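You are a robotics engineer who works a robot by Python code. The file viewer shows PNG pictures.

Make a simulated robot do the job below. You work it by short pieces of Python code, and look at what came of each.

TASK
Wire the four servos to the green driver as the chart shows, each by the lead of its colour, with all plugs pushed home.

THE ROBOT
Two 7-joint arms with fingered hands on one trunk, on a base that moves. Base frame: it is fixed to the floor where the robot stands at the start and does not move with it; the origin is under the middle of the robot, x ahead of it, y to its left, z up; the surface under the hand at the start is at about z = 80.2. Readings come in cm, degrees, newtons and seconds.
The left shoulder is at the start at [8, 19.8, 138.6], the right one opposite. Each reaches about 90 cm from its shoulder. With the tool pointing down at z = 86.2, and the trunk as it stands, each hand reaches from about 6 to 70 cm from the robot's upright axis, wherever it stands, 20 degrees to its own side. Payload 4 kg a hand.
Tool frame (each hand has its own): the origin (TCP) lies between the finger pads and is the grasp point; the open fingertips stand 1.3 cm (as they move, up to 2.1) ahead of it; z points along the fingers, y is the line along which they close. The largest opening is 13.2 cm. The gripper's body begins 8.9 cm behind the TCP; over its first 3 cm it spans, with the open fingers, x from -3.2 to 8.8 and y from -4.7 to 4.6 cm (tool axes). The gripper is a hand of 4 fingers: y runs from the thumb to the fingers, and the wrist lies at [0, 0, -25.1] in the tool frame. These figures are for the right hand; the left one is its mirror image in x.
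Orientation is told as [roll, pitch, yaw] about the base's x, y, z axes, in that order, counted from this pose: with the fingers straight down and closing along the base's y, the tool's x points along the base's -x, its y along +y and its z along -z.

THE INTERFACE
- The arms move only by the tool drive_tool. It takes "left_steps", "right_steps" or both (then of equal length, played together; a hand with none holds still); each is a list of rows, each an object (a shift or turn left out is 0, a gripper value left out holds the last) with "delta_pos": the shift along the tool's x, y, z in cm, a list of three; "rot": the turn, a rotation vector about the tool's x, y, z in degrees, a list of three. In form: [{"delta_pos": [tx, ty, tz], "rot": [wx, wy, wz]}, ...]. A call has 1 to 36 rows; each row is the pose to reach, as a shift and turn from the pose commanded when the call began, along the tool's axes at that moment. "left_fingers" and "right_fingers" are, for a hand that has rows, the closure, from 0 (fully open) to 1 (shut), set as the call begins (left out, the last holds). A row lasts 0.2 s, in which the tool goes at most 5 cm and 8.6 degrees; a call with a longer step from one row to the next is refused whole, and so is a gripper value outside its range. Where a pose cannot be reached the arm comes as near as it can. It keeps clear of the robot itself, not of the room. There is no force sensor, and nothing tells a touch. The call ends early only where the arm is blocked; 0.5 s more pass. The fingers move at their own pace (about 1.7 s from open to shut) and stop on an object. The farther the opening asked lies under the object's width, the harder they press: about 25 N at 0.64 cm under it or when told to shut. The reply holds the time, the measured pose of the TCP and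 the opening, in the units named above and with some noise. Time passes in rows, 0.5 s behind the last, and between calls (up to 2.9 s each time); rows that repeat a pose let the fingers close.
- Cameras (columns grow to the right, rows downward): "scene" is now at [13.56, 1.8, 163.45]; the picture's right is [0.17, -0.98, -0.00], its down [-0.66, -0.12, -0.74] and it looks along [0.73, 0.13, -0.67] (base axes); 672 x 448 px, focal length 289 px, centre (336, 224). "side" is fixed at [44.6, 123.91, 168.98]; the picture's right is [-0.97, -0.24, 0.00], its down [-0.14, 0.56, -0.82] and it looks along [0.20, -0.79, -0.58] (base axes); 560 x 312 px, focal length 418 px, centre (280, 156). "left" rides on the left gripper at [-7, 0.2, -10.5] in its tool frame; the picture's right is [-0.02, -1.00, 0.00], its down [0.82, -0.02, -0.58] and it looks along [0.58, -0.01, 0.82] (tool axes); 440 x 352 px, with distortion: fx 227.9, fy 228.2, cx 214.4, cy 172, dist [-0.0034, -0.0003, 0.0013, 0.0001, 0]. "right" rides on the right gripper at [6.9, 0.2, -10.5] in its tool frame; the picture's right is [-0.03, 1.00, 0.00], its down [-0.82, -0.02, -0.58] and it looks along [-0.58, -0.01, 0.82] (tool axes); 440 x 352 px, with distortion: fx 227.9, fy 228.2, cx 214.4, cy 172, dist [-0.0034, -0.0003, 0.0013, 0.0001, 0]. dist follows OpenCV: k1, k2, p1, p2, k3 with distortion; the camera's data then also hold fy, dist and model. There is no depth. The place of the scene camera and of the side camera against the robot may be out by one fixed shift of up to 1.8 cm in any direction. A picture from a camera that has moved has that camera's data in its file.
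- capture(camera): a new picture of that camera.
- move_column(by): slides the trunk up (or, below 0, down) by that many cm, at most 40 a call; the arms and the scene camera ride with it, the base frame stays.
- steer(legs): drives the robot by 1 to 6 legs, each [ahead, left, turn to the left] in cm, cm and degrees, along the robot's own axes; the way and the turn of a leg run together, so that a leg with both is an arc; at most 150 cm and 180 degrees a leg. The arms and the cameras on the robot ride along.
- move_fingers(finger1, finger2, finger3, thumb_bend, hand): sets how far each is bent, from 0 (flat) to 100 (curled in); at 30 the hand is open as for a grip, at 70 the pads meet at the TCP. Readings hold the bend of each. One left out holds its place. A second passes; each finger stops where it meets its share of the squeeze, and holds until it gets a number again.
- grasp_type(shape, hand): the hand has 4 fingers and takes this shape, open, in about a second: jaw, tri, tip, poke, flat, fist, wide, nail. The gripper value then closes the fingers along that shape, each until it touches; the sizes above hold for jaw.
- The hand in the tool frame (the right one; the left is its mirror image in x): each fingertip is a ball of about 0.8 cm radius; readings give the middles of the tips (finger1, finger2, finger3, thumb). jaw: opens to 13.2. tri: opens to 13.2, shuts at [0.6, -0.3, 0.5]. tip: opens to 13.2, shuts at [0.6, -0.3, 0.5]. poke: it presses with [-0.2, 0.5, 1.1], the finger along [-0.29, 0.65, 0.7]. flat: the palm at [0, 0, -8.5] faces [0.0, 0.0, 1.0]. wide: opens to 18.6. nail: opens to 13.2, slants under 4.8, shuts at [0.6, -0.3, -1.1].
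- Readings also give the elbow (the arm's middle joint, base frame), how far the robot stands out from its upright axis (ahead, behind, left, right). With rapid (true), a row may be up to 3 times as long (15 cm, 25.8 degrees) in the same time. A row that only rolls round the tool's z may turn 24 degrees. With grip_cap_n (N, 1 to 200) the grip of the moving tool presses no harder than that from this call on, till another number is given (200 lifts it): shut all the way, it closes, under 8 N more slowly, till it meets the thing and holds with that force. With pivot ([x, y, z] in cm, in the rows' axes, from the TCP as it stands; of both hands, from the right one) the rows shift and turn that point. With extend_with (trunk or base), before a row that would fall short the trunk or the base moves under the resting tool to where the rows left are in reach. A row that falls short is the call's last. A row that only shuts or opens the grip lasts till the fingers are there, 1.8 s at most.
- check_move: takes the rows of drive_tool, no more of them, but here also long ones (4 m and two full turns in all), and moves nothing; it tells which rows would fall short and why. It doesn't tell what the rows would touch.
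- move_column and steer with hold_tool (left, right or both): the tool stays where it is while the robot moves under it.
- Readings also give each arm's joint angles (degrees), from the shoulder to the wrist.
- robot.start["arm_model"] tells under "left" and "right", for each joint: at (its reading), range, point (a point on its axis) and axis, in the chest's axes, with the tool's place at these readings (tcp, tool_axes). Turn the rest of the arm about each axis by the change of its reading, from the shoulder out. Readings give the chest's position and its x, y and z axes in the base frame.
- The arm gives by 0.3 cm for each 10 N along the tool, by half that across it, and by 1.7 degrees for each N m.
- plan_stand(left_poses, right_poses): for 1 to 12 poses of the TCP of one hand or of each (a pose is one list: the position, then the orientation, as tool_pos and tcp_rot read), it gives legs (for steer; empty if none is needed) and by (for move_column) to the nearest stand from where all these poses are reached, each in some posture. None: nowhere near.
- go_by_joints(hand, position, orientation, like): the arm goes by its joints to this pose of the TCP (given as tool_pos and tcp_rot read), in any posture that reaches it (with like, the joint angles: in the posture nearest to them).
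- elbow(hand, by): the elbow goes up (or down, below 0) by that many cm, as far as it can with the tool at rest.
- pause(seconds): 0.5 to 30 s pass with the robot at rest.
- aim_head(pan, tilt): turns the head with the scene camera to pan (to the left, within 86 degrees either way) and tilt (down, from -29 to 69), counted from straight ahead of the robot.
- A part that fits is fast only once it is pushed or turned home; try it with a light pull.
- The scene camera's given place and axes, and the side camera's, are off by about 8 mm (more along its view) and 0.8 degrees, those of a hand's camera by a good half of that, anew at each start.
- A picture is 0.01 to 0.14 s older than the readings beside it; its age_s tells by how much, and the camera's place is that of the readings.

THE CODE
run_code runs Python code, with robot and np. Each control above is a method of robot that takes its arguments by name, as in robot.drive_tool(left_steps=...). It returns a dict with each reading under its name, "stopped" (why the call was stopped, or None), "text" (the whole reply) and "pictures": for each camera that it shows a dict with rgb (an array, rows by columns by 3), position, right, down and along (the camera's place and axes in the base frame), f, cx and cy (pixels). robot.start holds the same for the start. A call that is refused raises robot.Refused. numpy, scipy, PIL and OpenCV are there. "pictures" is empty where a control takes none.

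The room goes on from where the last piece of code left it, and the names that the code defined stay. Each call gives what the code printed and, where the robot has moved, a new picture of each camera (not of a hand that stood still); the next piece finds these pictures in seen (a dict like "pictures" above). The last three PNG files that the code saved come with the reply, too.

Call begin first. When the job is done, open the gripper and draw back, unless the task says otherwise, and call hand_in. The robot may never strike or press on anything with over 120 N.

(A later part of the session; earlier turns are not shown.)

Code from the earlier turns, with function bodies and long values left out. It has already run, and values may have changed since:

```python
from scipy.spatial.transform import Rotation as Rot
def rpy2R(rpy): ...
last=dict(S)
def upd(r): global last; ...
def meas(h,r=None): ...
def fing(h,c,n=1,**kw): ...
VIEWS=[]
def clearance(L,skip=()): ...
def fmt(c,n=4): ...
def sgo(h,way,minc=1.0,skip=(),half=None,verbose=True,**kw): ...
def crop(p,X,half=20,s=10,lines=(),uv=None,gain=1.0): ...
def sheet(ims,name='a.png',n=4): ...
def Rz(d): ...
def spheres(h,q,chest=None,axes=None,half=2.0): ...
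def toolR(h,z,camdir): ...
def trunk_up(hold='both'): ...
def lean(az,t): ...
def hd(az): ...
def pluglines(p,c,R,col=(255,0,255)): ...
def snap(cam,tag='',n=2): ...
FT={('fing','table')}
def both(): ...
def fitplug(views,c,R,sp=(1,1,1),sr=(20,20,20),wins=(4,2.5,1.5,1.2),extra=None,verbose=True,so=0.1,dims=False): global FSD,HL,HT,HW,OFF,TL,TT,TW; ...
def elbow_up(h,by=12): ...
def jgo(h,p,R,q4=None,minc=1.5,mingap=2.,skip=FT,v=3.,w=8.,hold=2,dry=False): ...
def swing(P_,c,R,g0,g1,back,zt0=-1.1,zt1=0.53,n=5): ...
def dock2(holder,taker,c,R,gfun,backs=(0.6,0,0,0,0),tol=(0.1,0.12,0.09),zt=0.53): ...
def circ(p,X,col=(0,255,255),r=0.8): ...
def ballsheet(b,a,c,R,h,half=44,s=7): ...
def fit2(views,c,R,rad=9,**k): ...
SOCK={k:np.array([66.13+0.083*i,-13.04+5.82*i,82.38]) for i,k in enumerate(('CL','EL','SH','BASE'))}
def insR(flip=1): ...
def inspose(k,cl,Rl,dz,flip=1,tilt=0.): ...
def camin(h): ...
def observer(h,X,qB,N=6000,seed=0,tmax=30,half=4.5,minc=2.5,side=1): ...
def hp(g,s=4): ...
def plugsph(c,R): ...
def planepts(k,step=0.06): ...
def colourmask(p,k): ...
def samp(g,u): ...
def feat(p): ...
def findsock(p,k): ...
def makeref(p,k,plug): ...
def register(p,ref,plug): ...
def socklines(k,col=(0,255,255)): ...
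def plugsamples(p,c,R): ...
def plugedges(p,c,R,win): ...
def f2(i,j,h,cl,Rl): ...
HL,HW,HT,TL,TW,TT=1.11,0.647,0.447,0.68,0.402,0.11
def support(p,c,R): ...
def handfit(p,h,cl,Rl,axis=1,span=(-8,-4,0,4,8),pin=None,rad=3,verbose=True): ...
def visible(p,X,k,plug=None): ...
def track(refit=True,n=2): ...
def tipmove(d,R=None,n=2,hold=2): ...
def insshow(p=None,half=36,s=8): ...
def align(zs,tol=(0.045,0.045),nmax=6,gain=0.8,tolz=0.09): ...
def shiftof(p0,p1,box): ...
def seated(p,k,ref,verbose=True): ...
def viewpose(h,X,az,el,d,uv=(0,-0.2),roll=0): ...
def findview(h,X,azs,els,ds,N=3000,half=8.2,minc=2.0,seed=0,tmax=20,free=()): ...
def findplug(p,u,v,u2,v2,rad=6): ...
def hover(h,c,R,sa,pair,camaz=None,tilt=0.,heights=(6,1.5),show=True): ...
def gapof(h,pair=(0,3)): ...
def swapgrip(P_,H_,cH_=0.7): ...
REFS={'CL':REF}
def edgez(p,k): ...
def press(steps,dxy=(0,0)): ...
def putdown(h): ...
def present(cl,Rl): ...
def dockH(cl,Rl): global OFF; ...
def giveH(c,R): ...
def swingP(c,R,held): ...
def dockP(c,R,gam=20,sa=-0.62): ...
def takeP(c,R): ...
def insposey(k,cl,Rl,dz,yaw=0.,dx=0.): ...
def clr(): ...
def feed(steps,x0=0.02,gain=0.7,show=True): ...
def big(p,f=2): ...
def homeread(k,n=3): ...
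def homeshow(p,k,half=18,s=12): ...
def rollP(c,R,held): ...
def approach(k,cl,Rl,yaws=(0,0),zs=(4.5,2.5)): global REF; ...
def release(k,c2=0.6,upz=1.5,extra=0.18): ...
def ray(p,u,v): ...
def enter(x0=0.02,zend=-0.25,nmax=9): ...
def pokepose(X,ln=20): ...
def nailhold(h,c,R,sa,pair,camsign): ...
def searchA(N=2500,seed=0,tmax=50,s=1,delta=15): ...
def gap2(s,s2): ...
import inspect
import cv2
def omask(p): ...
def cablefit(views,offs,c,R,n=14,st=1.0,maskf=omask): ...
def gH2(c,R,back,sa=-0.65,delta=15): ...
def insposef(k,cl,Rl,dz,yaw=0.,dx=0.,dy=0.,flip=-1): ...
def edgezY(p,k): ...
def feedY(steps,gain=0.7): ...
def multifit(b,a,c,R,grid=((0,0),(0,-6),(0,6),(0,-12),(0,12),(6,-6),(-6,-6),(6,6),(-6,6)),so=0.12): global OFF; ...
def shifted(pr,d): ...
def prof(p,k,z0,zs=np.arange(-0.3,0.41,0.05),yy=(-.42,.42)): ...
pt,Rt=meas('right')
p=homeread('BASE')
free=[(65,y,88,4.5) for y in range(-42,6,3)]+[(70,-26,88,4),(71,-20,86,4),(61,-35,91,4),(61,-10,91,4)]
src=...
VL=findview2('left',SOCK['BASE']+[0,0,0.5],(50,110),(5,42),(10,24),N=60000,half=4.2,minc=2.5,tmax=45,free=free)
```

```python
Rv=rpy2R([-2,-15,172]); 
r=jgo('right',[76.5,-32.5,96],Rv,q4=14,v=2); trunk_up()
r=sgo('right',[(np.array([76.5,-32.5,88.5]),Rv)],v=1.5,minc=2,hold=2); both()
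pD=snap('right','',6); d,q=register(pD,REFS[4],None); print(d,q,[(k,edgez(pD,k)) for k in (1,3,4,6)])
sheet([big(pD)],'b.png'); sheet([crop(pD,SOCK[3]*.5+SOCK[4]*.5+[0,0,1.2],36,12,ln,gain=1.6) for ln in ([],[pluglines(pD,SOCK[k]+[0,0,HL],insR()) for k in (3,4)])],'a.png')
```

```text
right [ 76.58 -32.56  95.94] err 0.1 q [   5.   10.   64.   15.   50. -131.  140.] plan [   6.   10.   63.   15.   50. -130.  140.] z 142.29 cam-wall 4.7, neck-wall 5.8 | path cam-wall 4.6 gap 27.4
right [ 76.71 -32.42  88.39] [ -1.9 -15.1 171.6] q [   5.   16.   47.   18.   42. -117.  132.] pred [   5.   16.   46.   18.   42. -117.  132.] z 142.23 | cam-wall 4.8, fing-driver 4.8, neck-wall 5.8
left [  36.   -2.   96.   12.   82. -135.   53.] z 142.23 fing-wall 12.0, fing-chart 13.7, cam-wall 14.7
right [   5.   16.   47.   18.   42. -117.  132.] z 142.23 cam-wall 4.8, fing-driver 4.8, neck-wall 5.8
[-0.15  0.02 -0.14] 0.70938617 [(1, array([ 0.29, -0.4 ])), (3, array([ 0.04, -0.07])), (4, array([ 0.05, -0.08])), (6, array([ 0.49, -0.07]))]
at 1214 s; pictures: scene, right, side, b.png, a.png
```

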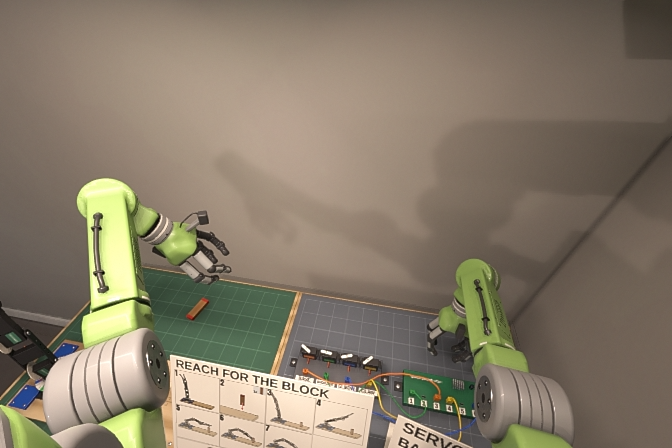

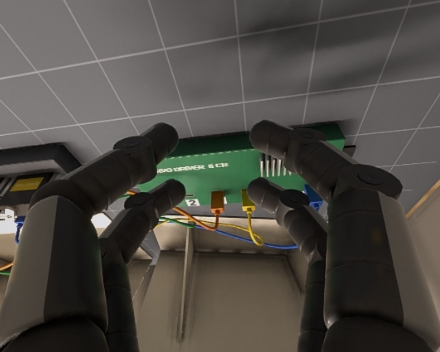

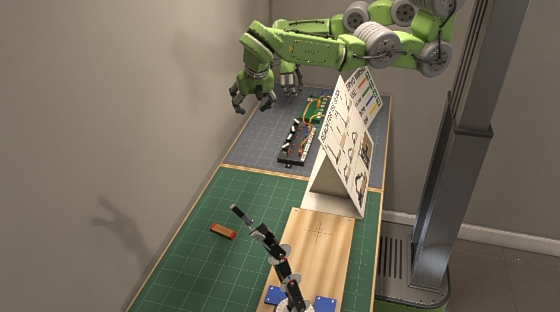

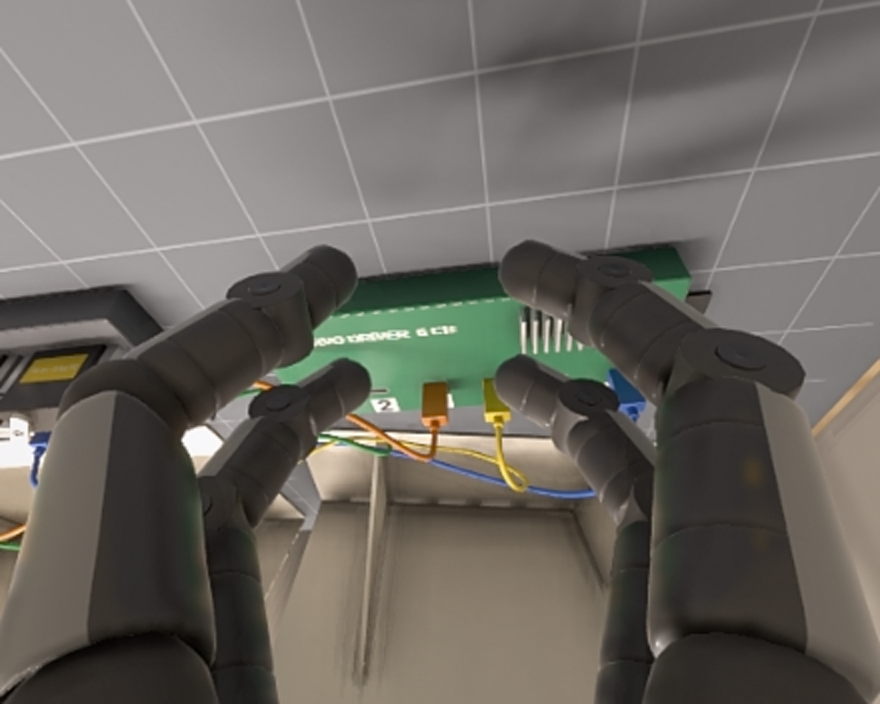

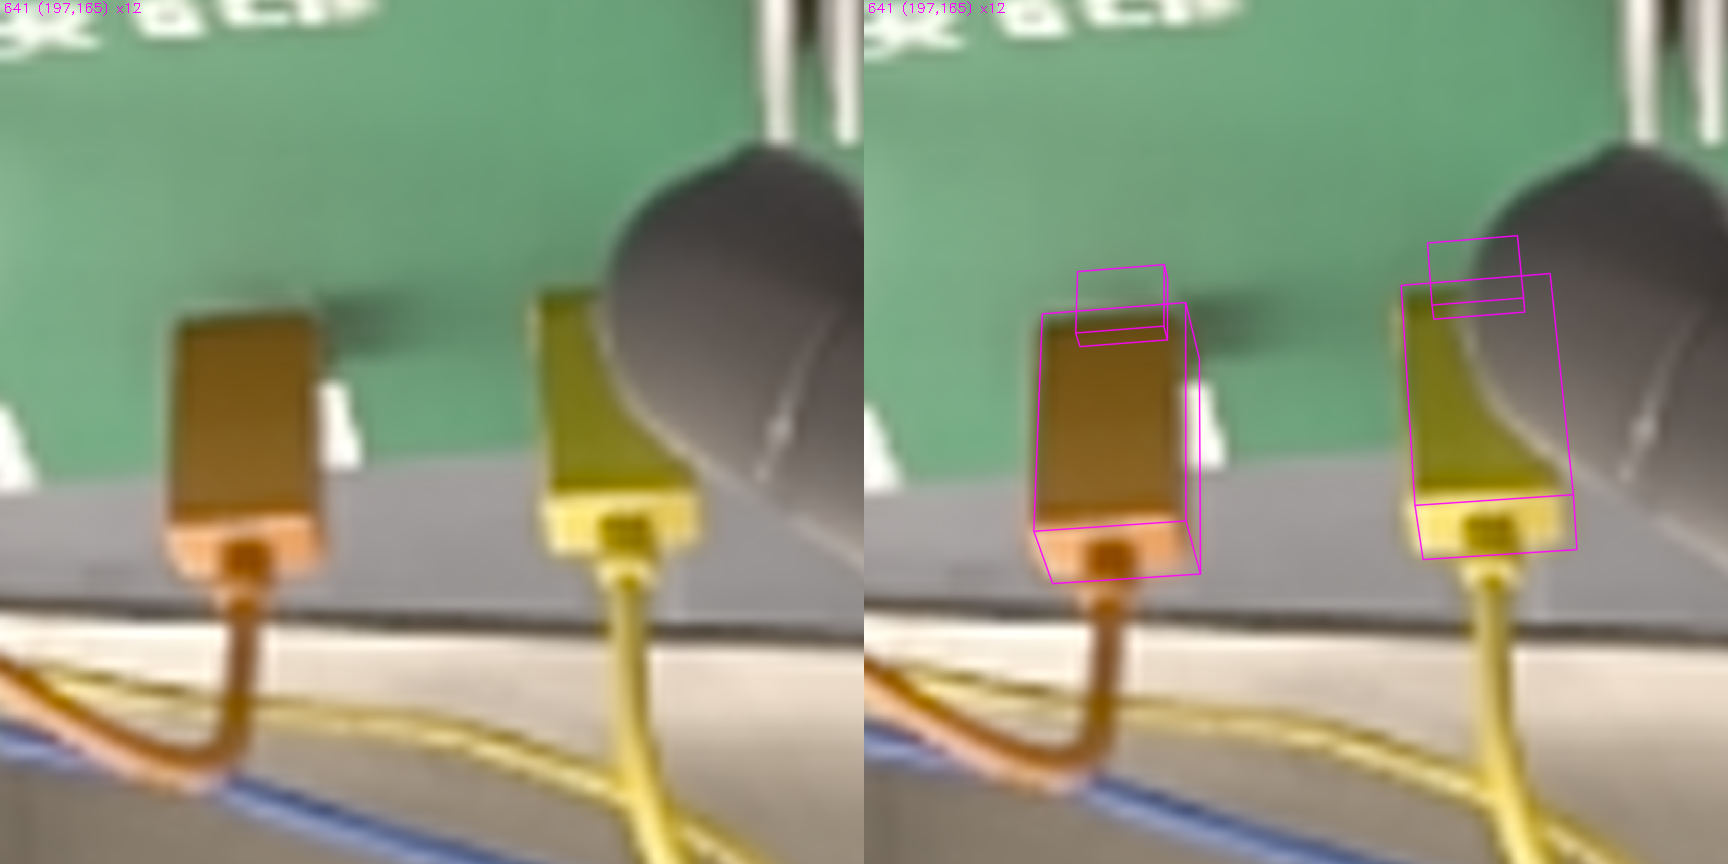

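```python
pt,Rt=meas('right'); sgo('right',[(pt+[0,0,3.5],Rt)],v=1.5,minc=2,verbose=False); fing('right',0.3); both()
pD=snap('right','',6); d,q=register(pD,REFS[4],None); print(d,q,[(k,edgez(pD,k)) for k in (1,3,4,6)])
sheet([crop(pD,SOCK[k]+[0,0,1.2],18,12,[pluglines(pD,SOCK[k]+[0,0,HL],insR())],gain=1.6) for k in (1,3,4,6)],'a.png'); sheet([big(pD)],'b.png')
o=VL[2]; pv,Rvl=o[1],o[2]
fing('left',0.6)
jgo('left',pv+[0,3,9],Rvl,q4=14,dry=True)
```

```text
left [  36.   -2.   96.   12.   82. -135.   53.] z 142.23 fing-wall 12.1, fing-chart 13.7, cam-wall 14.7
right [   5.   12.   57.   16.   46. -123.  136.] z 142.23 cam-wall 5.0, neck-wall 6.0, fore-wall 6.8
[0.05 0.04 0.08] 0.7970288 [(1, array([ 0.42, -0.06])), (3, array([ 0.05, -0.07])), (4, array([ 0.  , -0.09])), (6, array([ 0.03, -0.09]))]
dry left [  21.   28.   37.   15.   94. -146. -107.] neck-wall 5.8, fore-wall 6.6, upper-chart 7.3, fore-chart 7.7 gap 27.9 z 97..112
at 1217 s; pictures: scene, right, left, side, a.png, b.png
```

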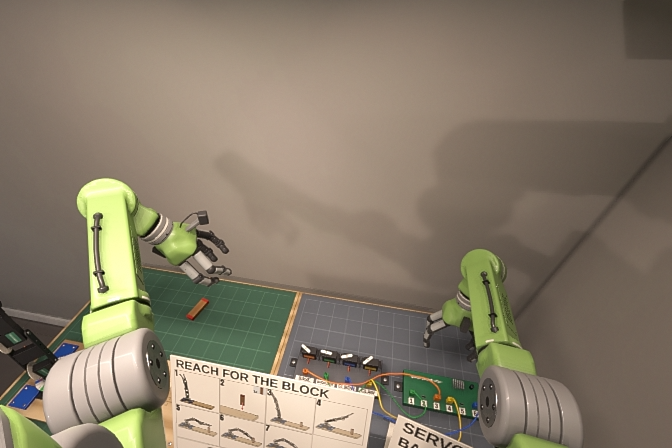

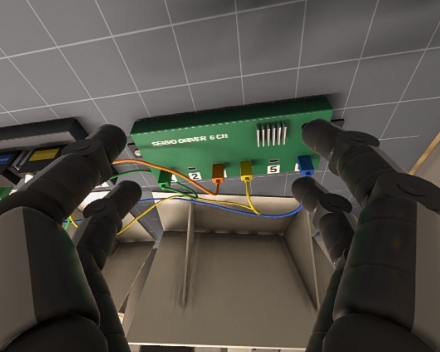

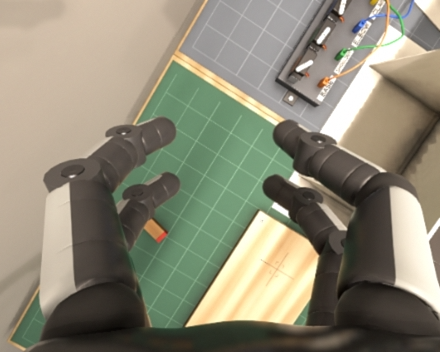

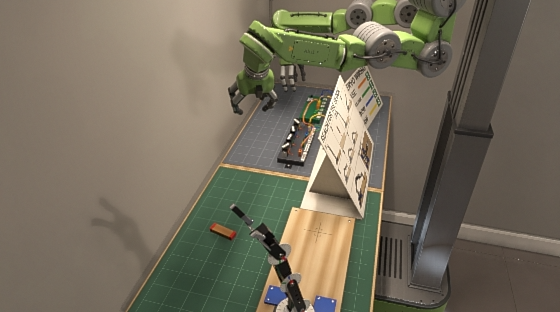

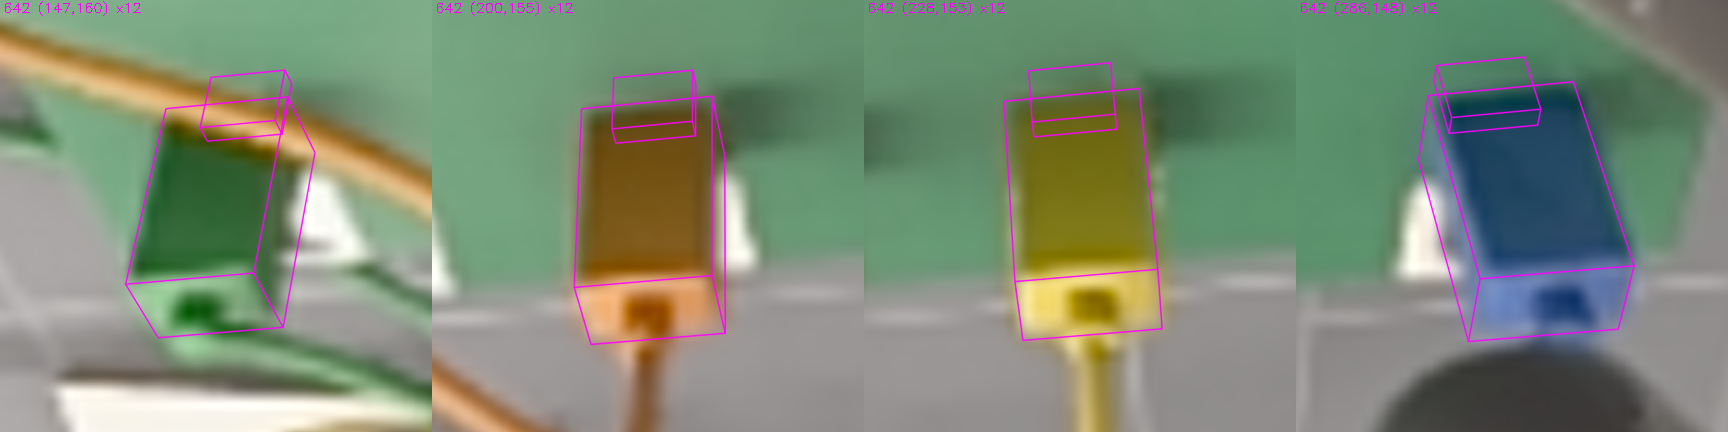

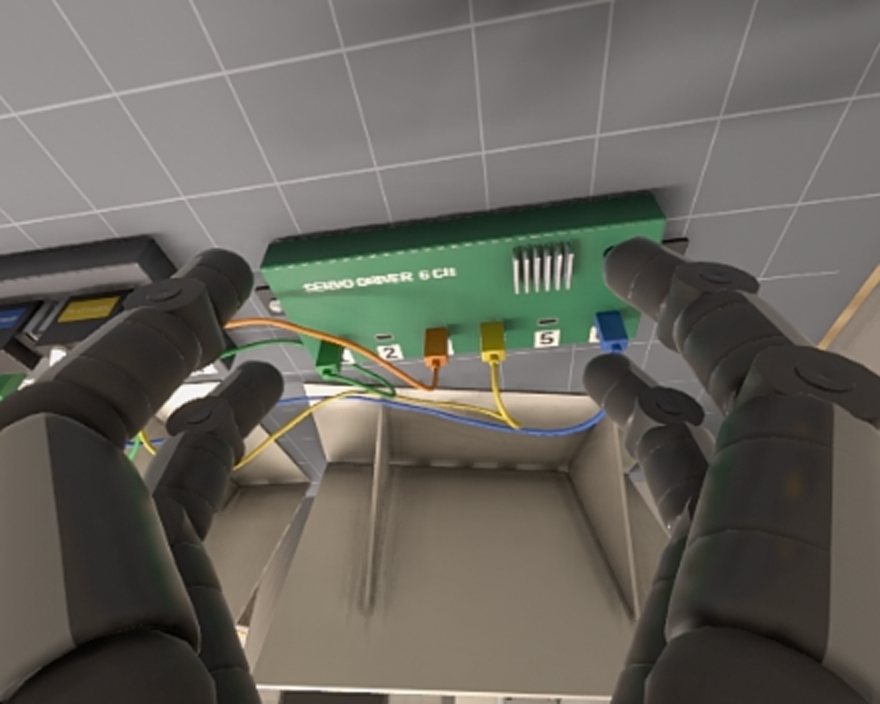

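```python
pt,Rt=meas('right'); sgo('right',[(pt+[-1,2,10],Rt)],v=2,minc=2,verbose=False)
r=jgo('left',pv+[0,3,9],Rvl,q4=14,minc=3); trunk_up(); elbow_up('left',4); both()
r=sgo('left',[(pv+[0,1,2.5],Rvl)],v=1.2,minc=2.5,hold=2); trunk_up(); both()
pL=snap('left','',6); sheet([big(pL)],'b.png')
sheet([crop(pL,SOCK['BASE']+[0,-2,1.2],36,12,ln,gain=1.3) for ln in ([],[pluglines(pL,SOCK[k]+[0,0,HL],insR()) for k in ('BASE','SH','EL')])],'a.png')
```

```text
left [76.1  12.27 97.18] err 0.3 q [  21.   26.   33.   25.  100. -153.  -99.] plan [  21.   28.   38.   15.   94. -146. -106.] z 141.96 upper-chart 5.8, neck-wall 6.0 | path neck-wall 5.8 gap 27.9
left [  21.   29.   38.    9.   88. -139. -114.] z 143.28 neck-wall 5.8, fore-wall 6.6, upper-chart 8.6
right [   3.    5.   78.   12.   57. -140.  150.] z 143.28 cam-wall 5.8, neck-wall 6.8, fore-wall 7.6
left [75.99 10.53 90.92] [ 41.   25.5 131.8] q [  19.   36.   17.   16.   80. -128. -124.] pred [  19.   39.   13.   15.   78. -125. -126.] z 142.8 | fing-servo 5.3, upper-chart 5.3, fore-chart 5.7
left [  19.   36.   17.   16.   80. -128. -124.] z 142.8 fing-servo 5.3, upper-chart 5.3, fore-chart 5.7
right [   3.    5.   79.   11.   58. -141.  151.] z 142.8 cam-wall 5.8, neck-wall 6.9, fore-wall 7.7
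at 1228 s; pictures: scene, right, left, side, b.png, a.png
```

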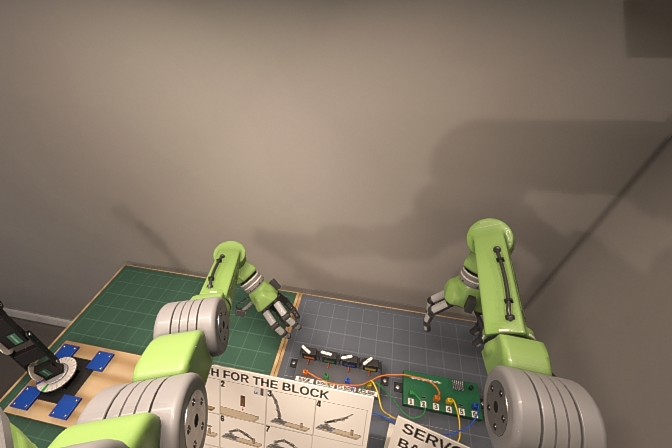

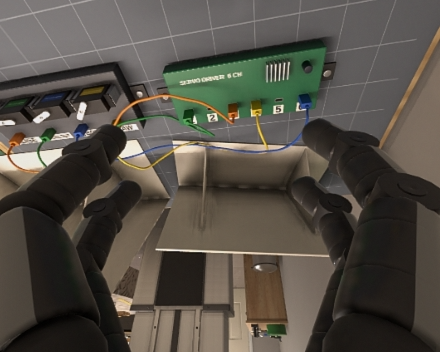

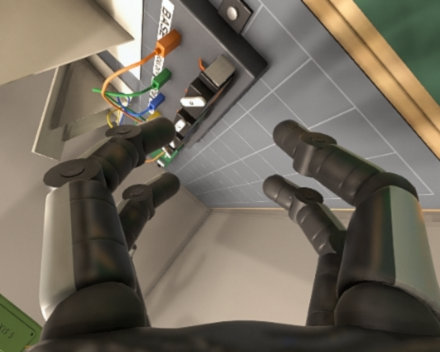

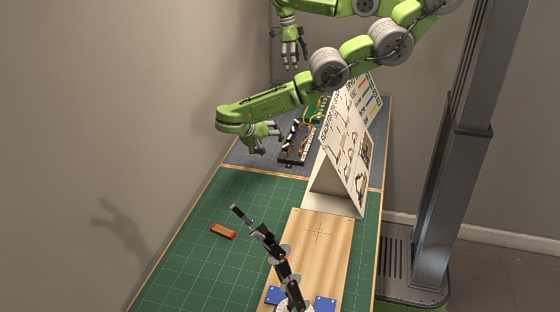

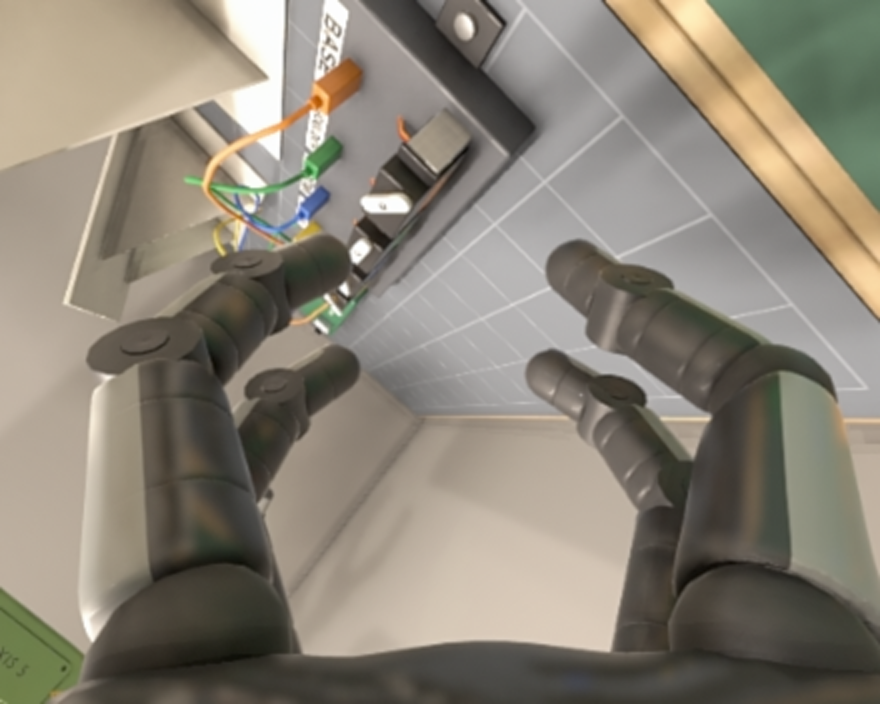

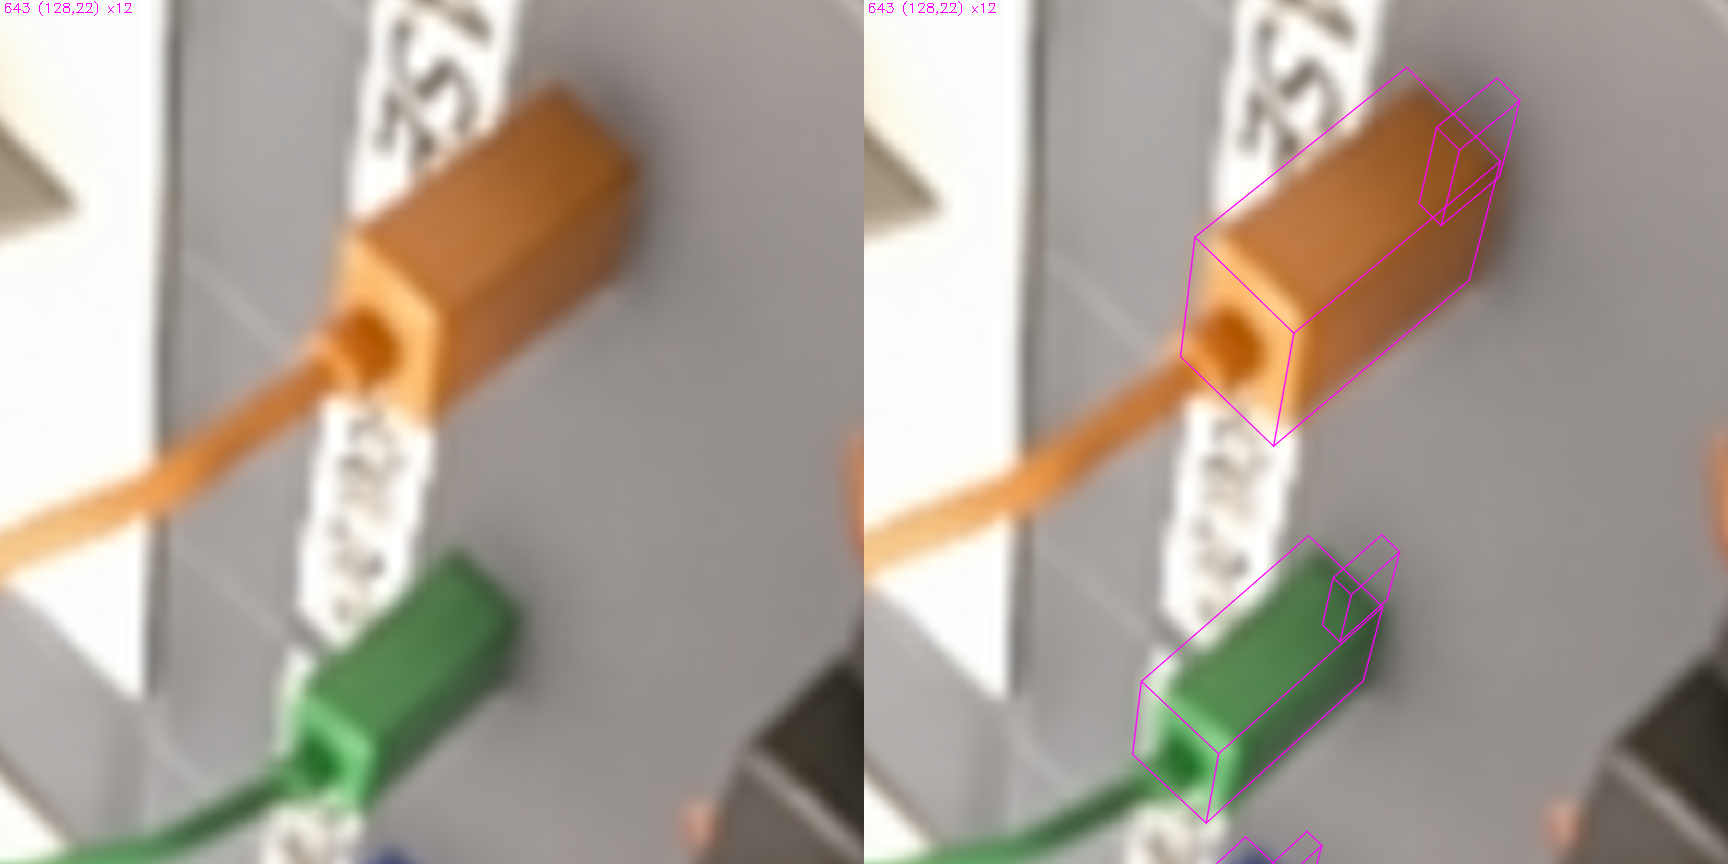

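```python
V=VIEWS if isinstance(VIEWS,dict) else {v.get('id'):v for v in VIEWS}
for vid in (637,639):
    v=V[vid]
    for k in ('BASE','SH','EL'):
        c0=SOCK[k]+[0,0,HL]; cc,RR=fitplug([v,pL],c0,insR(),sp=(.3,.3,.3),sr=(3,3,3),wins=(2.5,1.5,1.2),so=0.003,verbose=False)
        print(vid,k,'offset',cc-c0,'turn',Rot.from_matrix(RR@insR().T).as_rotvec(degrees=True).round(1),'sd',FSD[:3])
```

```text
637 BASE offset [0.04 0.02 0.06] turn [ 0.6 -0.1 -0.2] sd [0.01 0.01 0.01]
637 SH offset [0.09 0.02 0.06] turn [ 0.2 -0.1 -0.6] sd [0.02 0.01 0.01]
637 EL offset [0.07 0.   0.06] turn [-0.5  0.6 -2.2] sd [0.03 0.03 0.02]
639 BASE offset [-0.02 -0.   -0.02] turn [0.9 4.4 0.8] sd [0.02 0.01 0.01]
639 SH offset [ 0.1  -0.01  0.18] turn [-1.1  3.4 -0.8] sd [0.02 0.01 0.01]
639 EL offset [ 0.09 -0.    0.18] turn [-2.8  2.4 -0.4] sd [0.03 0.02 0.02]
at 1228 s; pictures: none, as the robot has not moved
```

```python
pt,Rt=meas('left'); sgo('left',[(pt+[0,3,8],Rt)],v=1.5,minc=2.5); trunk_up(); elbow_up('left',4)
jgo('left',[79,24,114],toolR('left',lean(120,30),hd(-60)),q4=30,minc=3); trunk_up()
jgo('right',[77,-27,112],toolR('right',lean(-90,30),hd(60)),q4=30,minc=3); trunk_up()
for h in ('left','right'):
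    print(h,fmt(clearance(spheres(h,last[h+'_joint angles'],half=7.4),FT),3))
both()
```

```text
left [75.8  13.47 98.81] [ 41.   25.4 131.9] q [  22.   26.   42.   12.   94. -148. -106.] pred [  22.   29.   43.    5.   90. -142. -112.] z 142.96 | neck-wall 6.3, fore-wall 7.1, upper-chart 8.5
left [ 79.02  24.05 114.1 ] err 0.1 q [  32.    3.   96.   10.   82. -135.   58.] plan [  32.    1.   81.   30.   87. -142.   65.] z 140.64 fing-wall 9.2, cam-wall 12.3 | path neck-wall 6.5 gap 27.9
right [ 76.88 -27.03 111.91] err 0.2 q [  13.   -5.   95.   18.   91. -147.   91.] plan [  13.   -3.   88.   27.   98. -154.   99.] z 140.64 fing-wall 9.6, cam-wall 10.5 | path cam-wall 5.8 gap 27.9
left fing-wall 6.4, cam-wall 12.2, body-wall 12.2
right fing-wall 8.3, cam-wall 10.5, neck-wallR 10.8
left [  32.    2.   95.    9.   79. -132.   55.] z 142.0 fing-wall 9.1, cam-wall 12.2, body-wall 12.2
right [  13.   -6.   94.   18.   88. -143.   87.] z 142.0 fing-wall 9.6, cam-wall 10.5, neck-wallR 10.8
at 1241 s; pictures: scene, right, left, side
```

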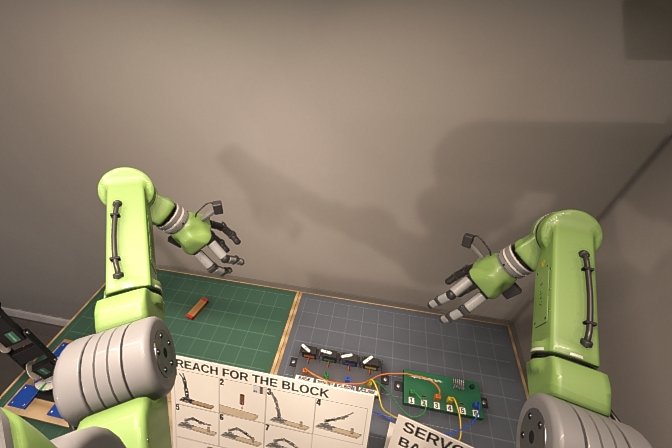

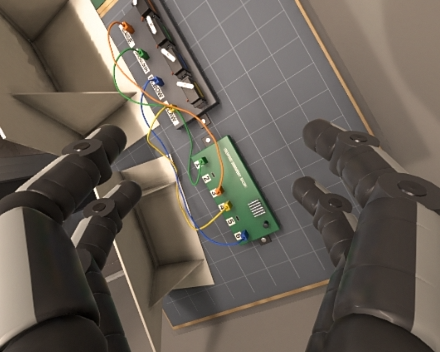

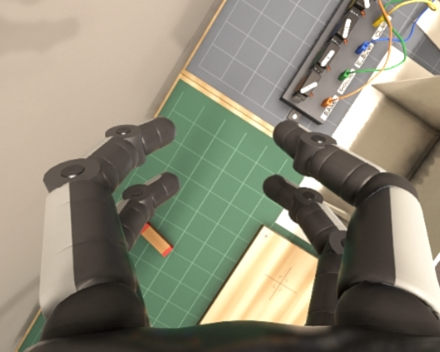

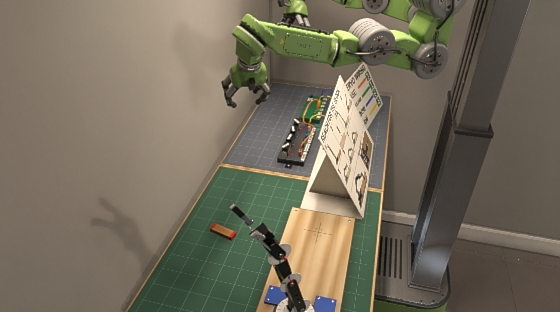

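```python
fing('left',0.0); fing('right',0.0); upd(robot.pause(seconds=5))
pF=snap('right','',6)
from PIL import Image
def up_(im,s): return cv2.resize(np.asarray(im).astype(np.uint8),None,fx=s,fy=s,interpolation=cv2.INTER_CUBIC)
Image.fromarray(up_(np.clip(pF['rgb'],0,255)[0:270,90:300],4)).save('a.png')
r=upd(robot.aim_head(pan=-25,tilt=62)); s=robot.capture(camera='scene')['pictures']['scene']['rgb']
Image.fromarray(up_(s,2)).save('b.png')
sd=robot.capture(camera='side')['pictures']['side']['rgb']
Image.fromarray(np.hstack([up_(robot.start['pictures']['side']['rgb'][40:,150:440],3),up_(sd[40:,150:440],3)])).save('c.png')
print(last['left_opening'],last['right_opening']); both()
```

```text
13.2 13.08
left [  32.    2.   96.    9.   80. -132.   55.] z 141.99 fing-wall 6.4, cam-wall 12.2, body-wall 12.2
right [  13.   -6.   94.   18.   88. -143.   87.] z 141.99 fing-wall 8.4, cam-wall 10.5, neck-wallR 10.8
at 1250 s; pictures: scene, right, left, side, a.png, b.png, c.png
```

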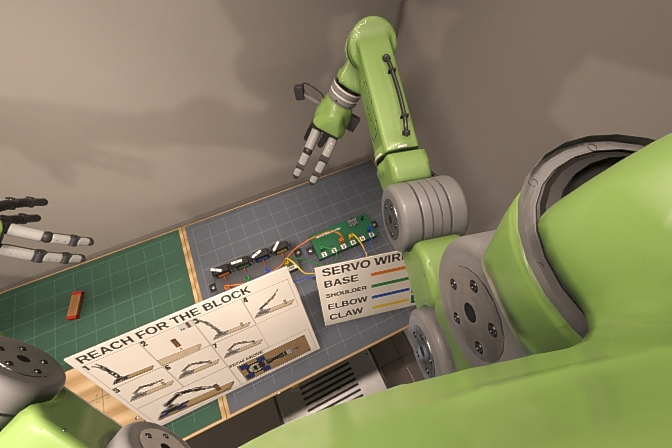

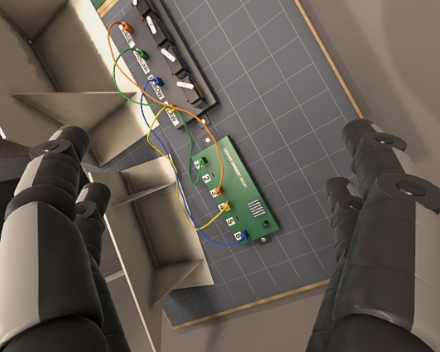

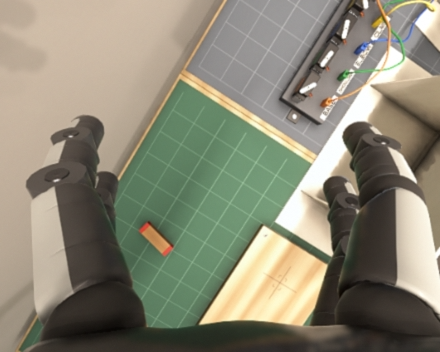

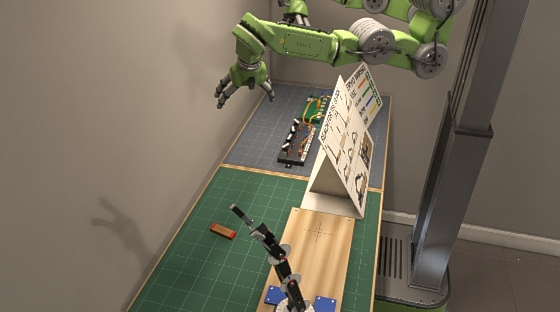

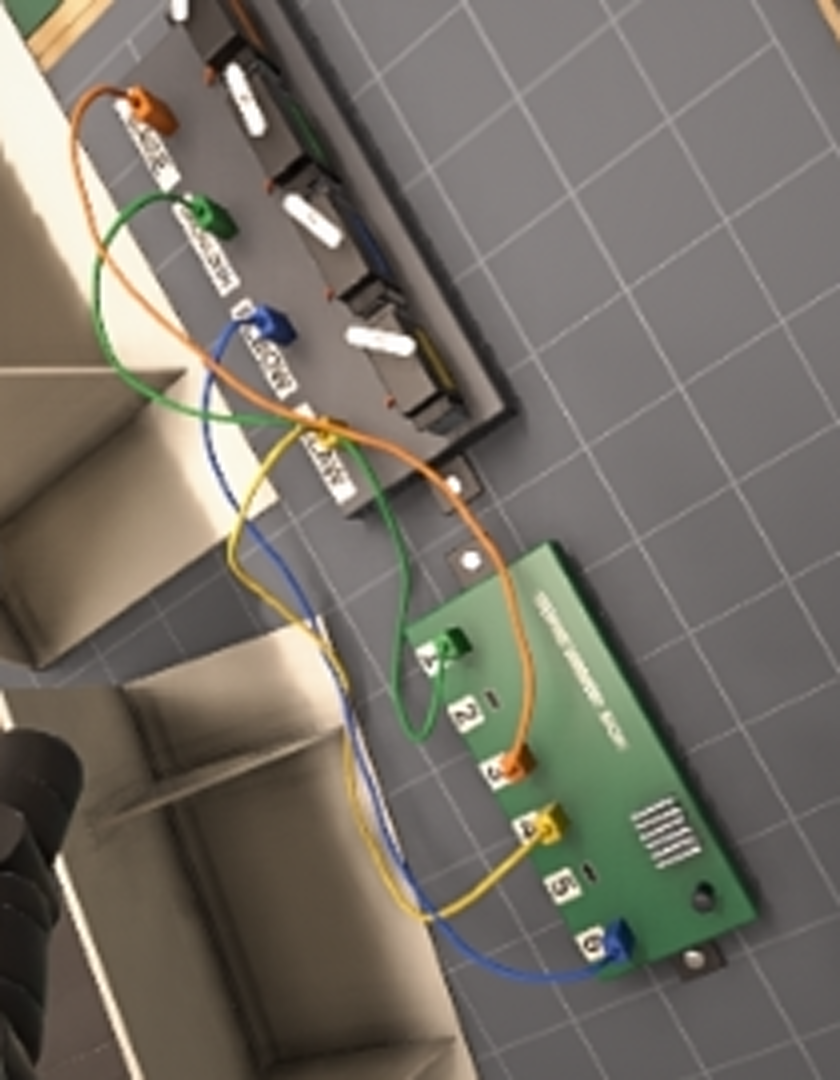

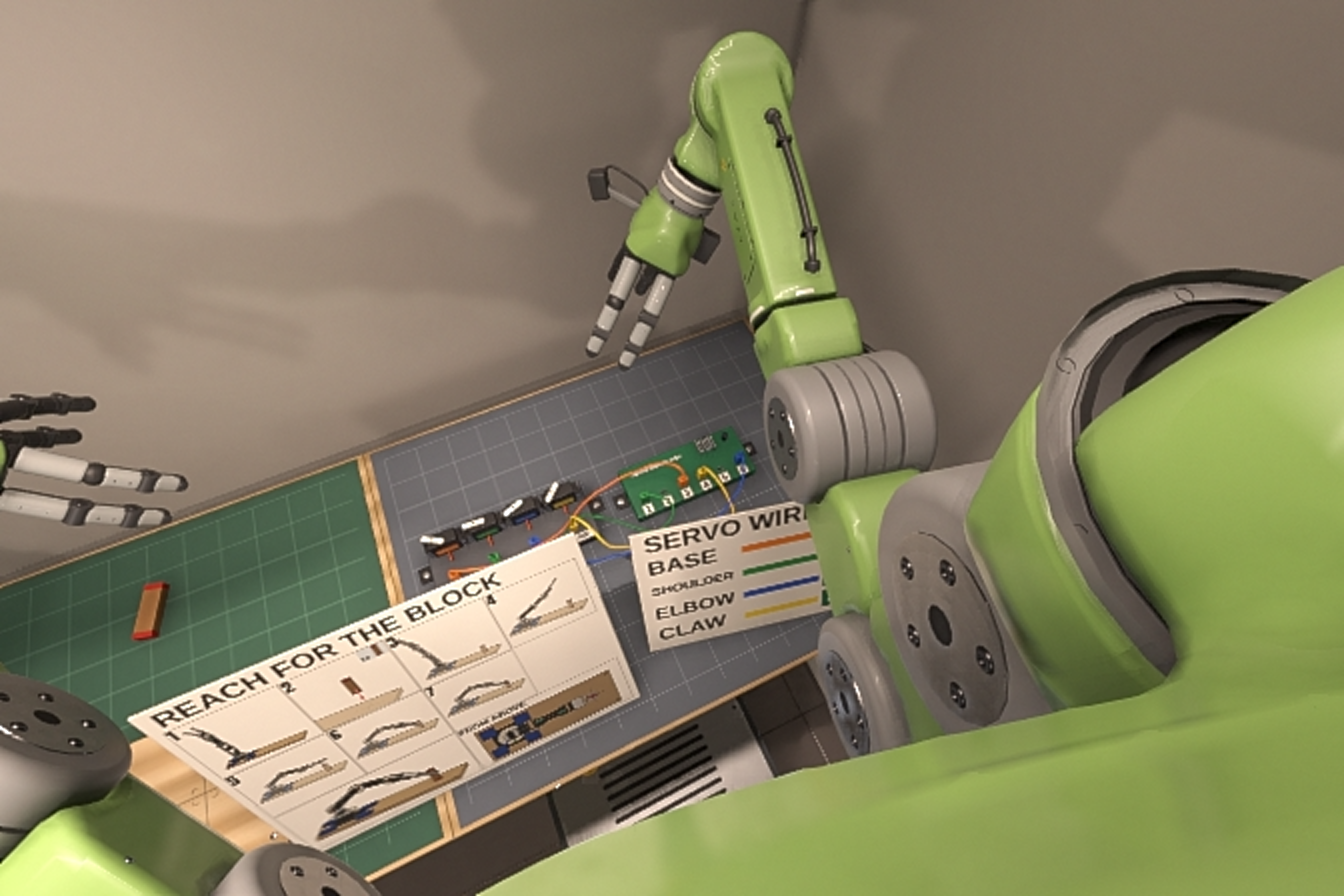

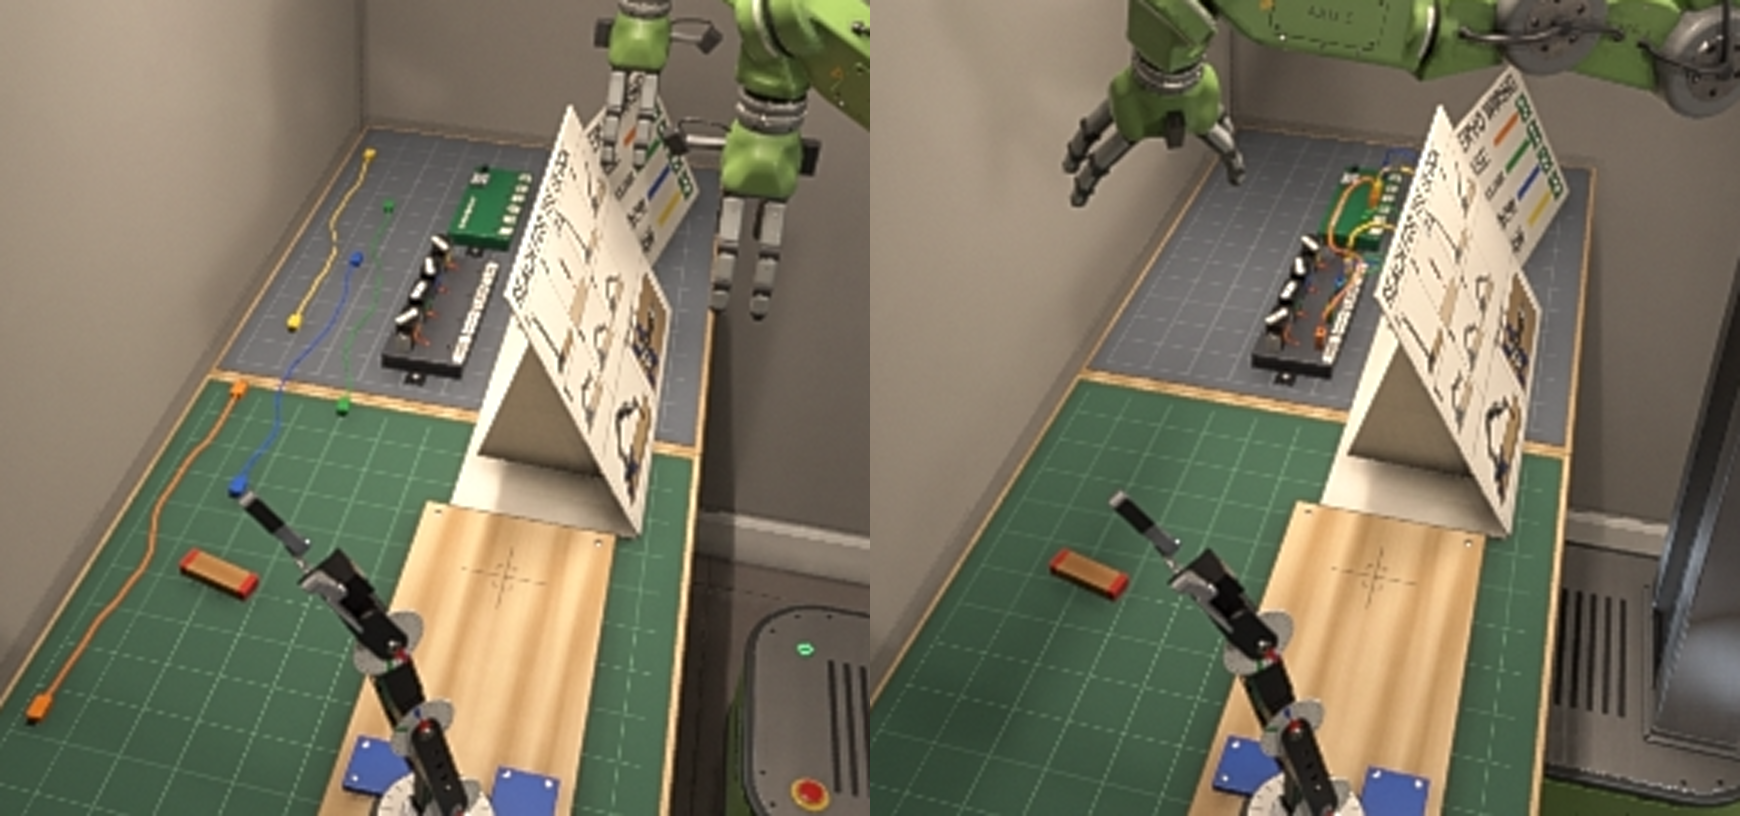

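Request:
hand_in()

```text
Handed in.
```

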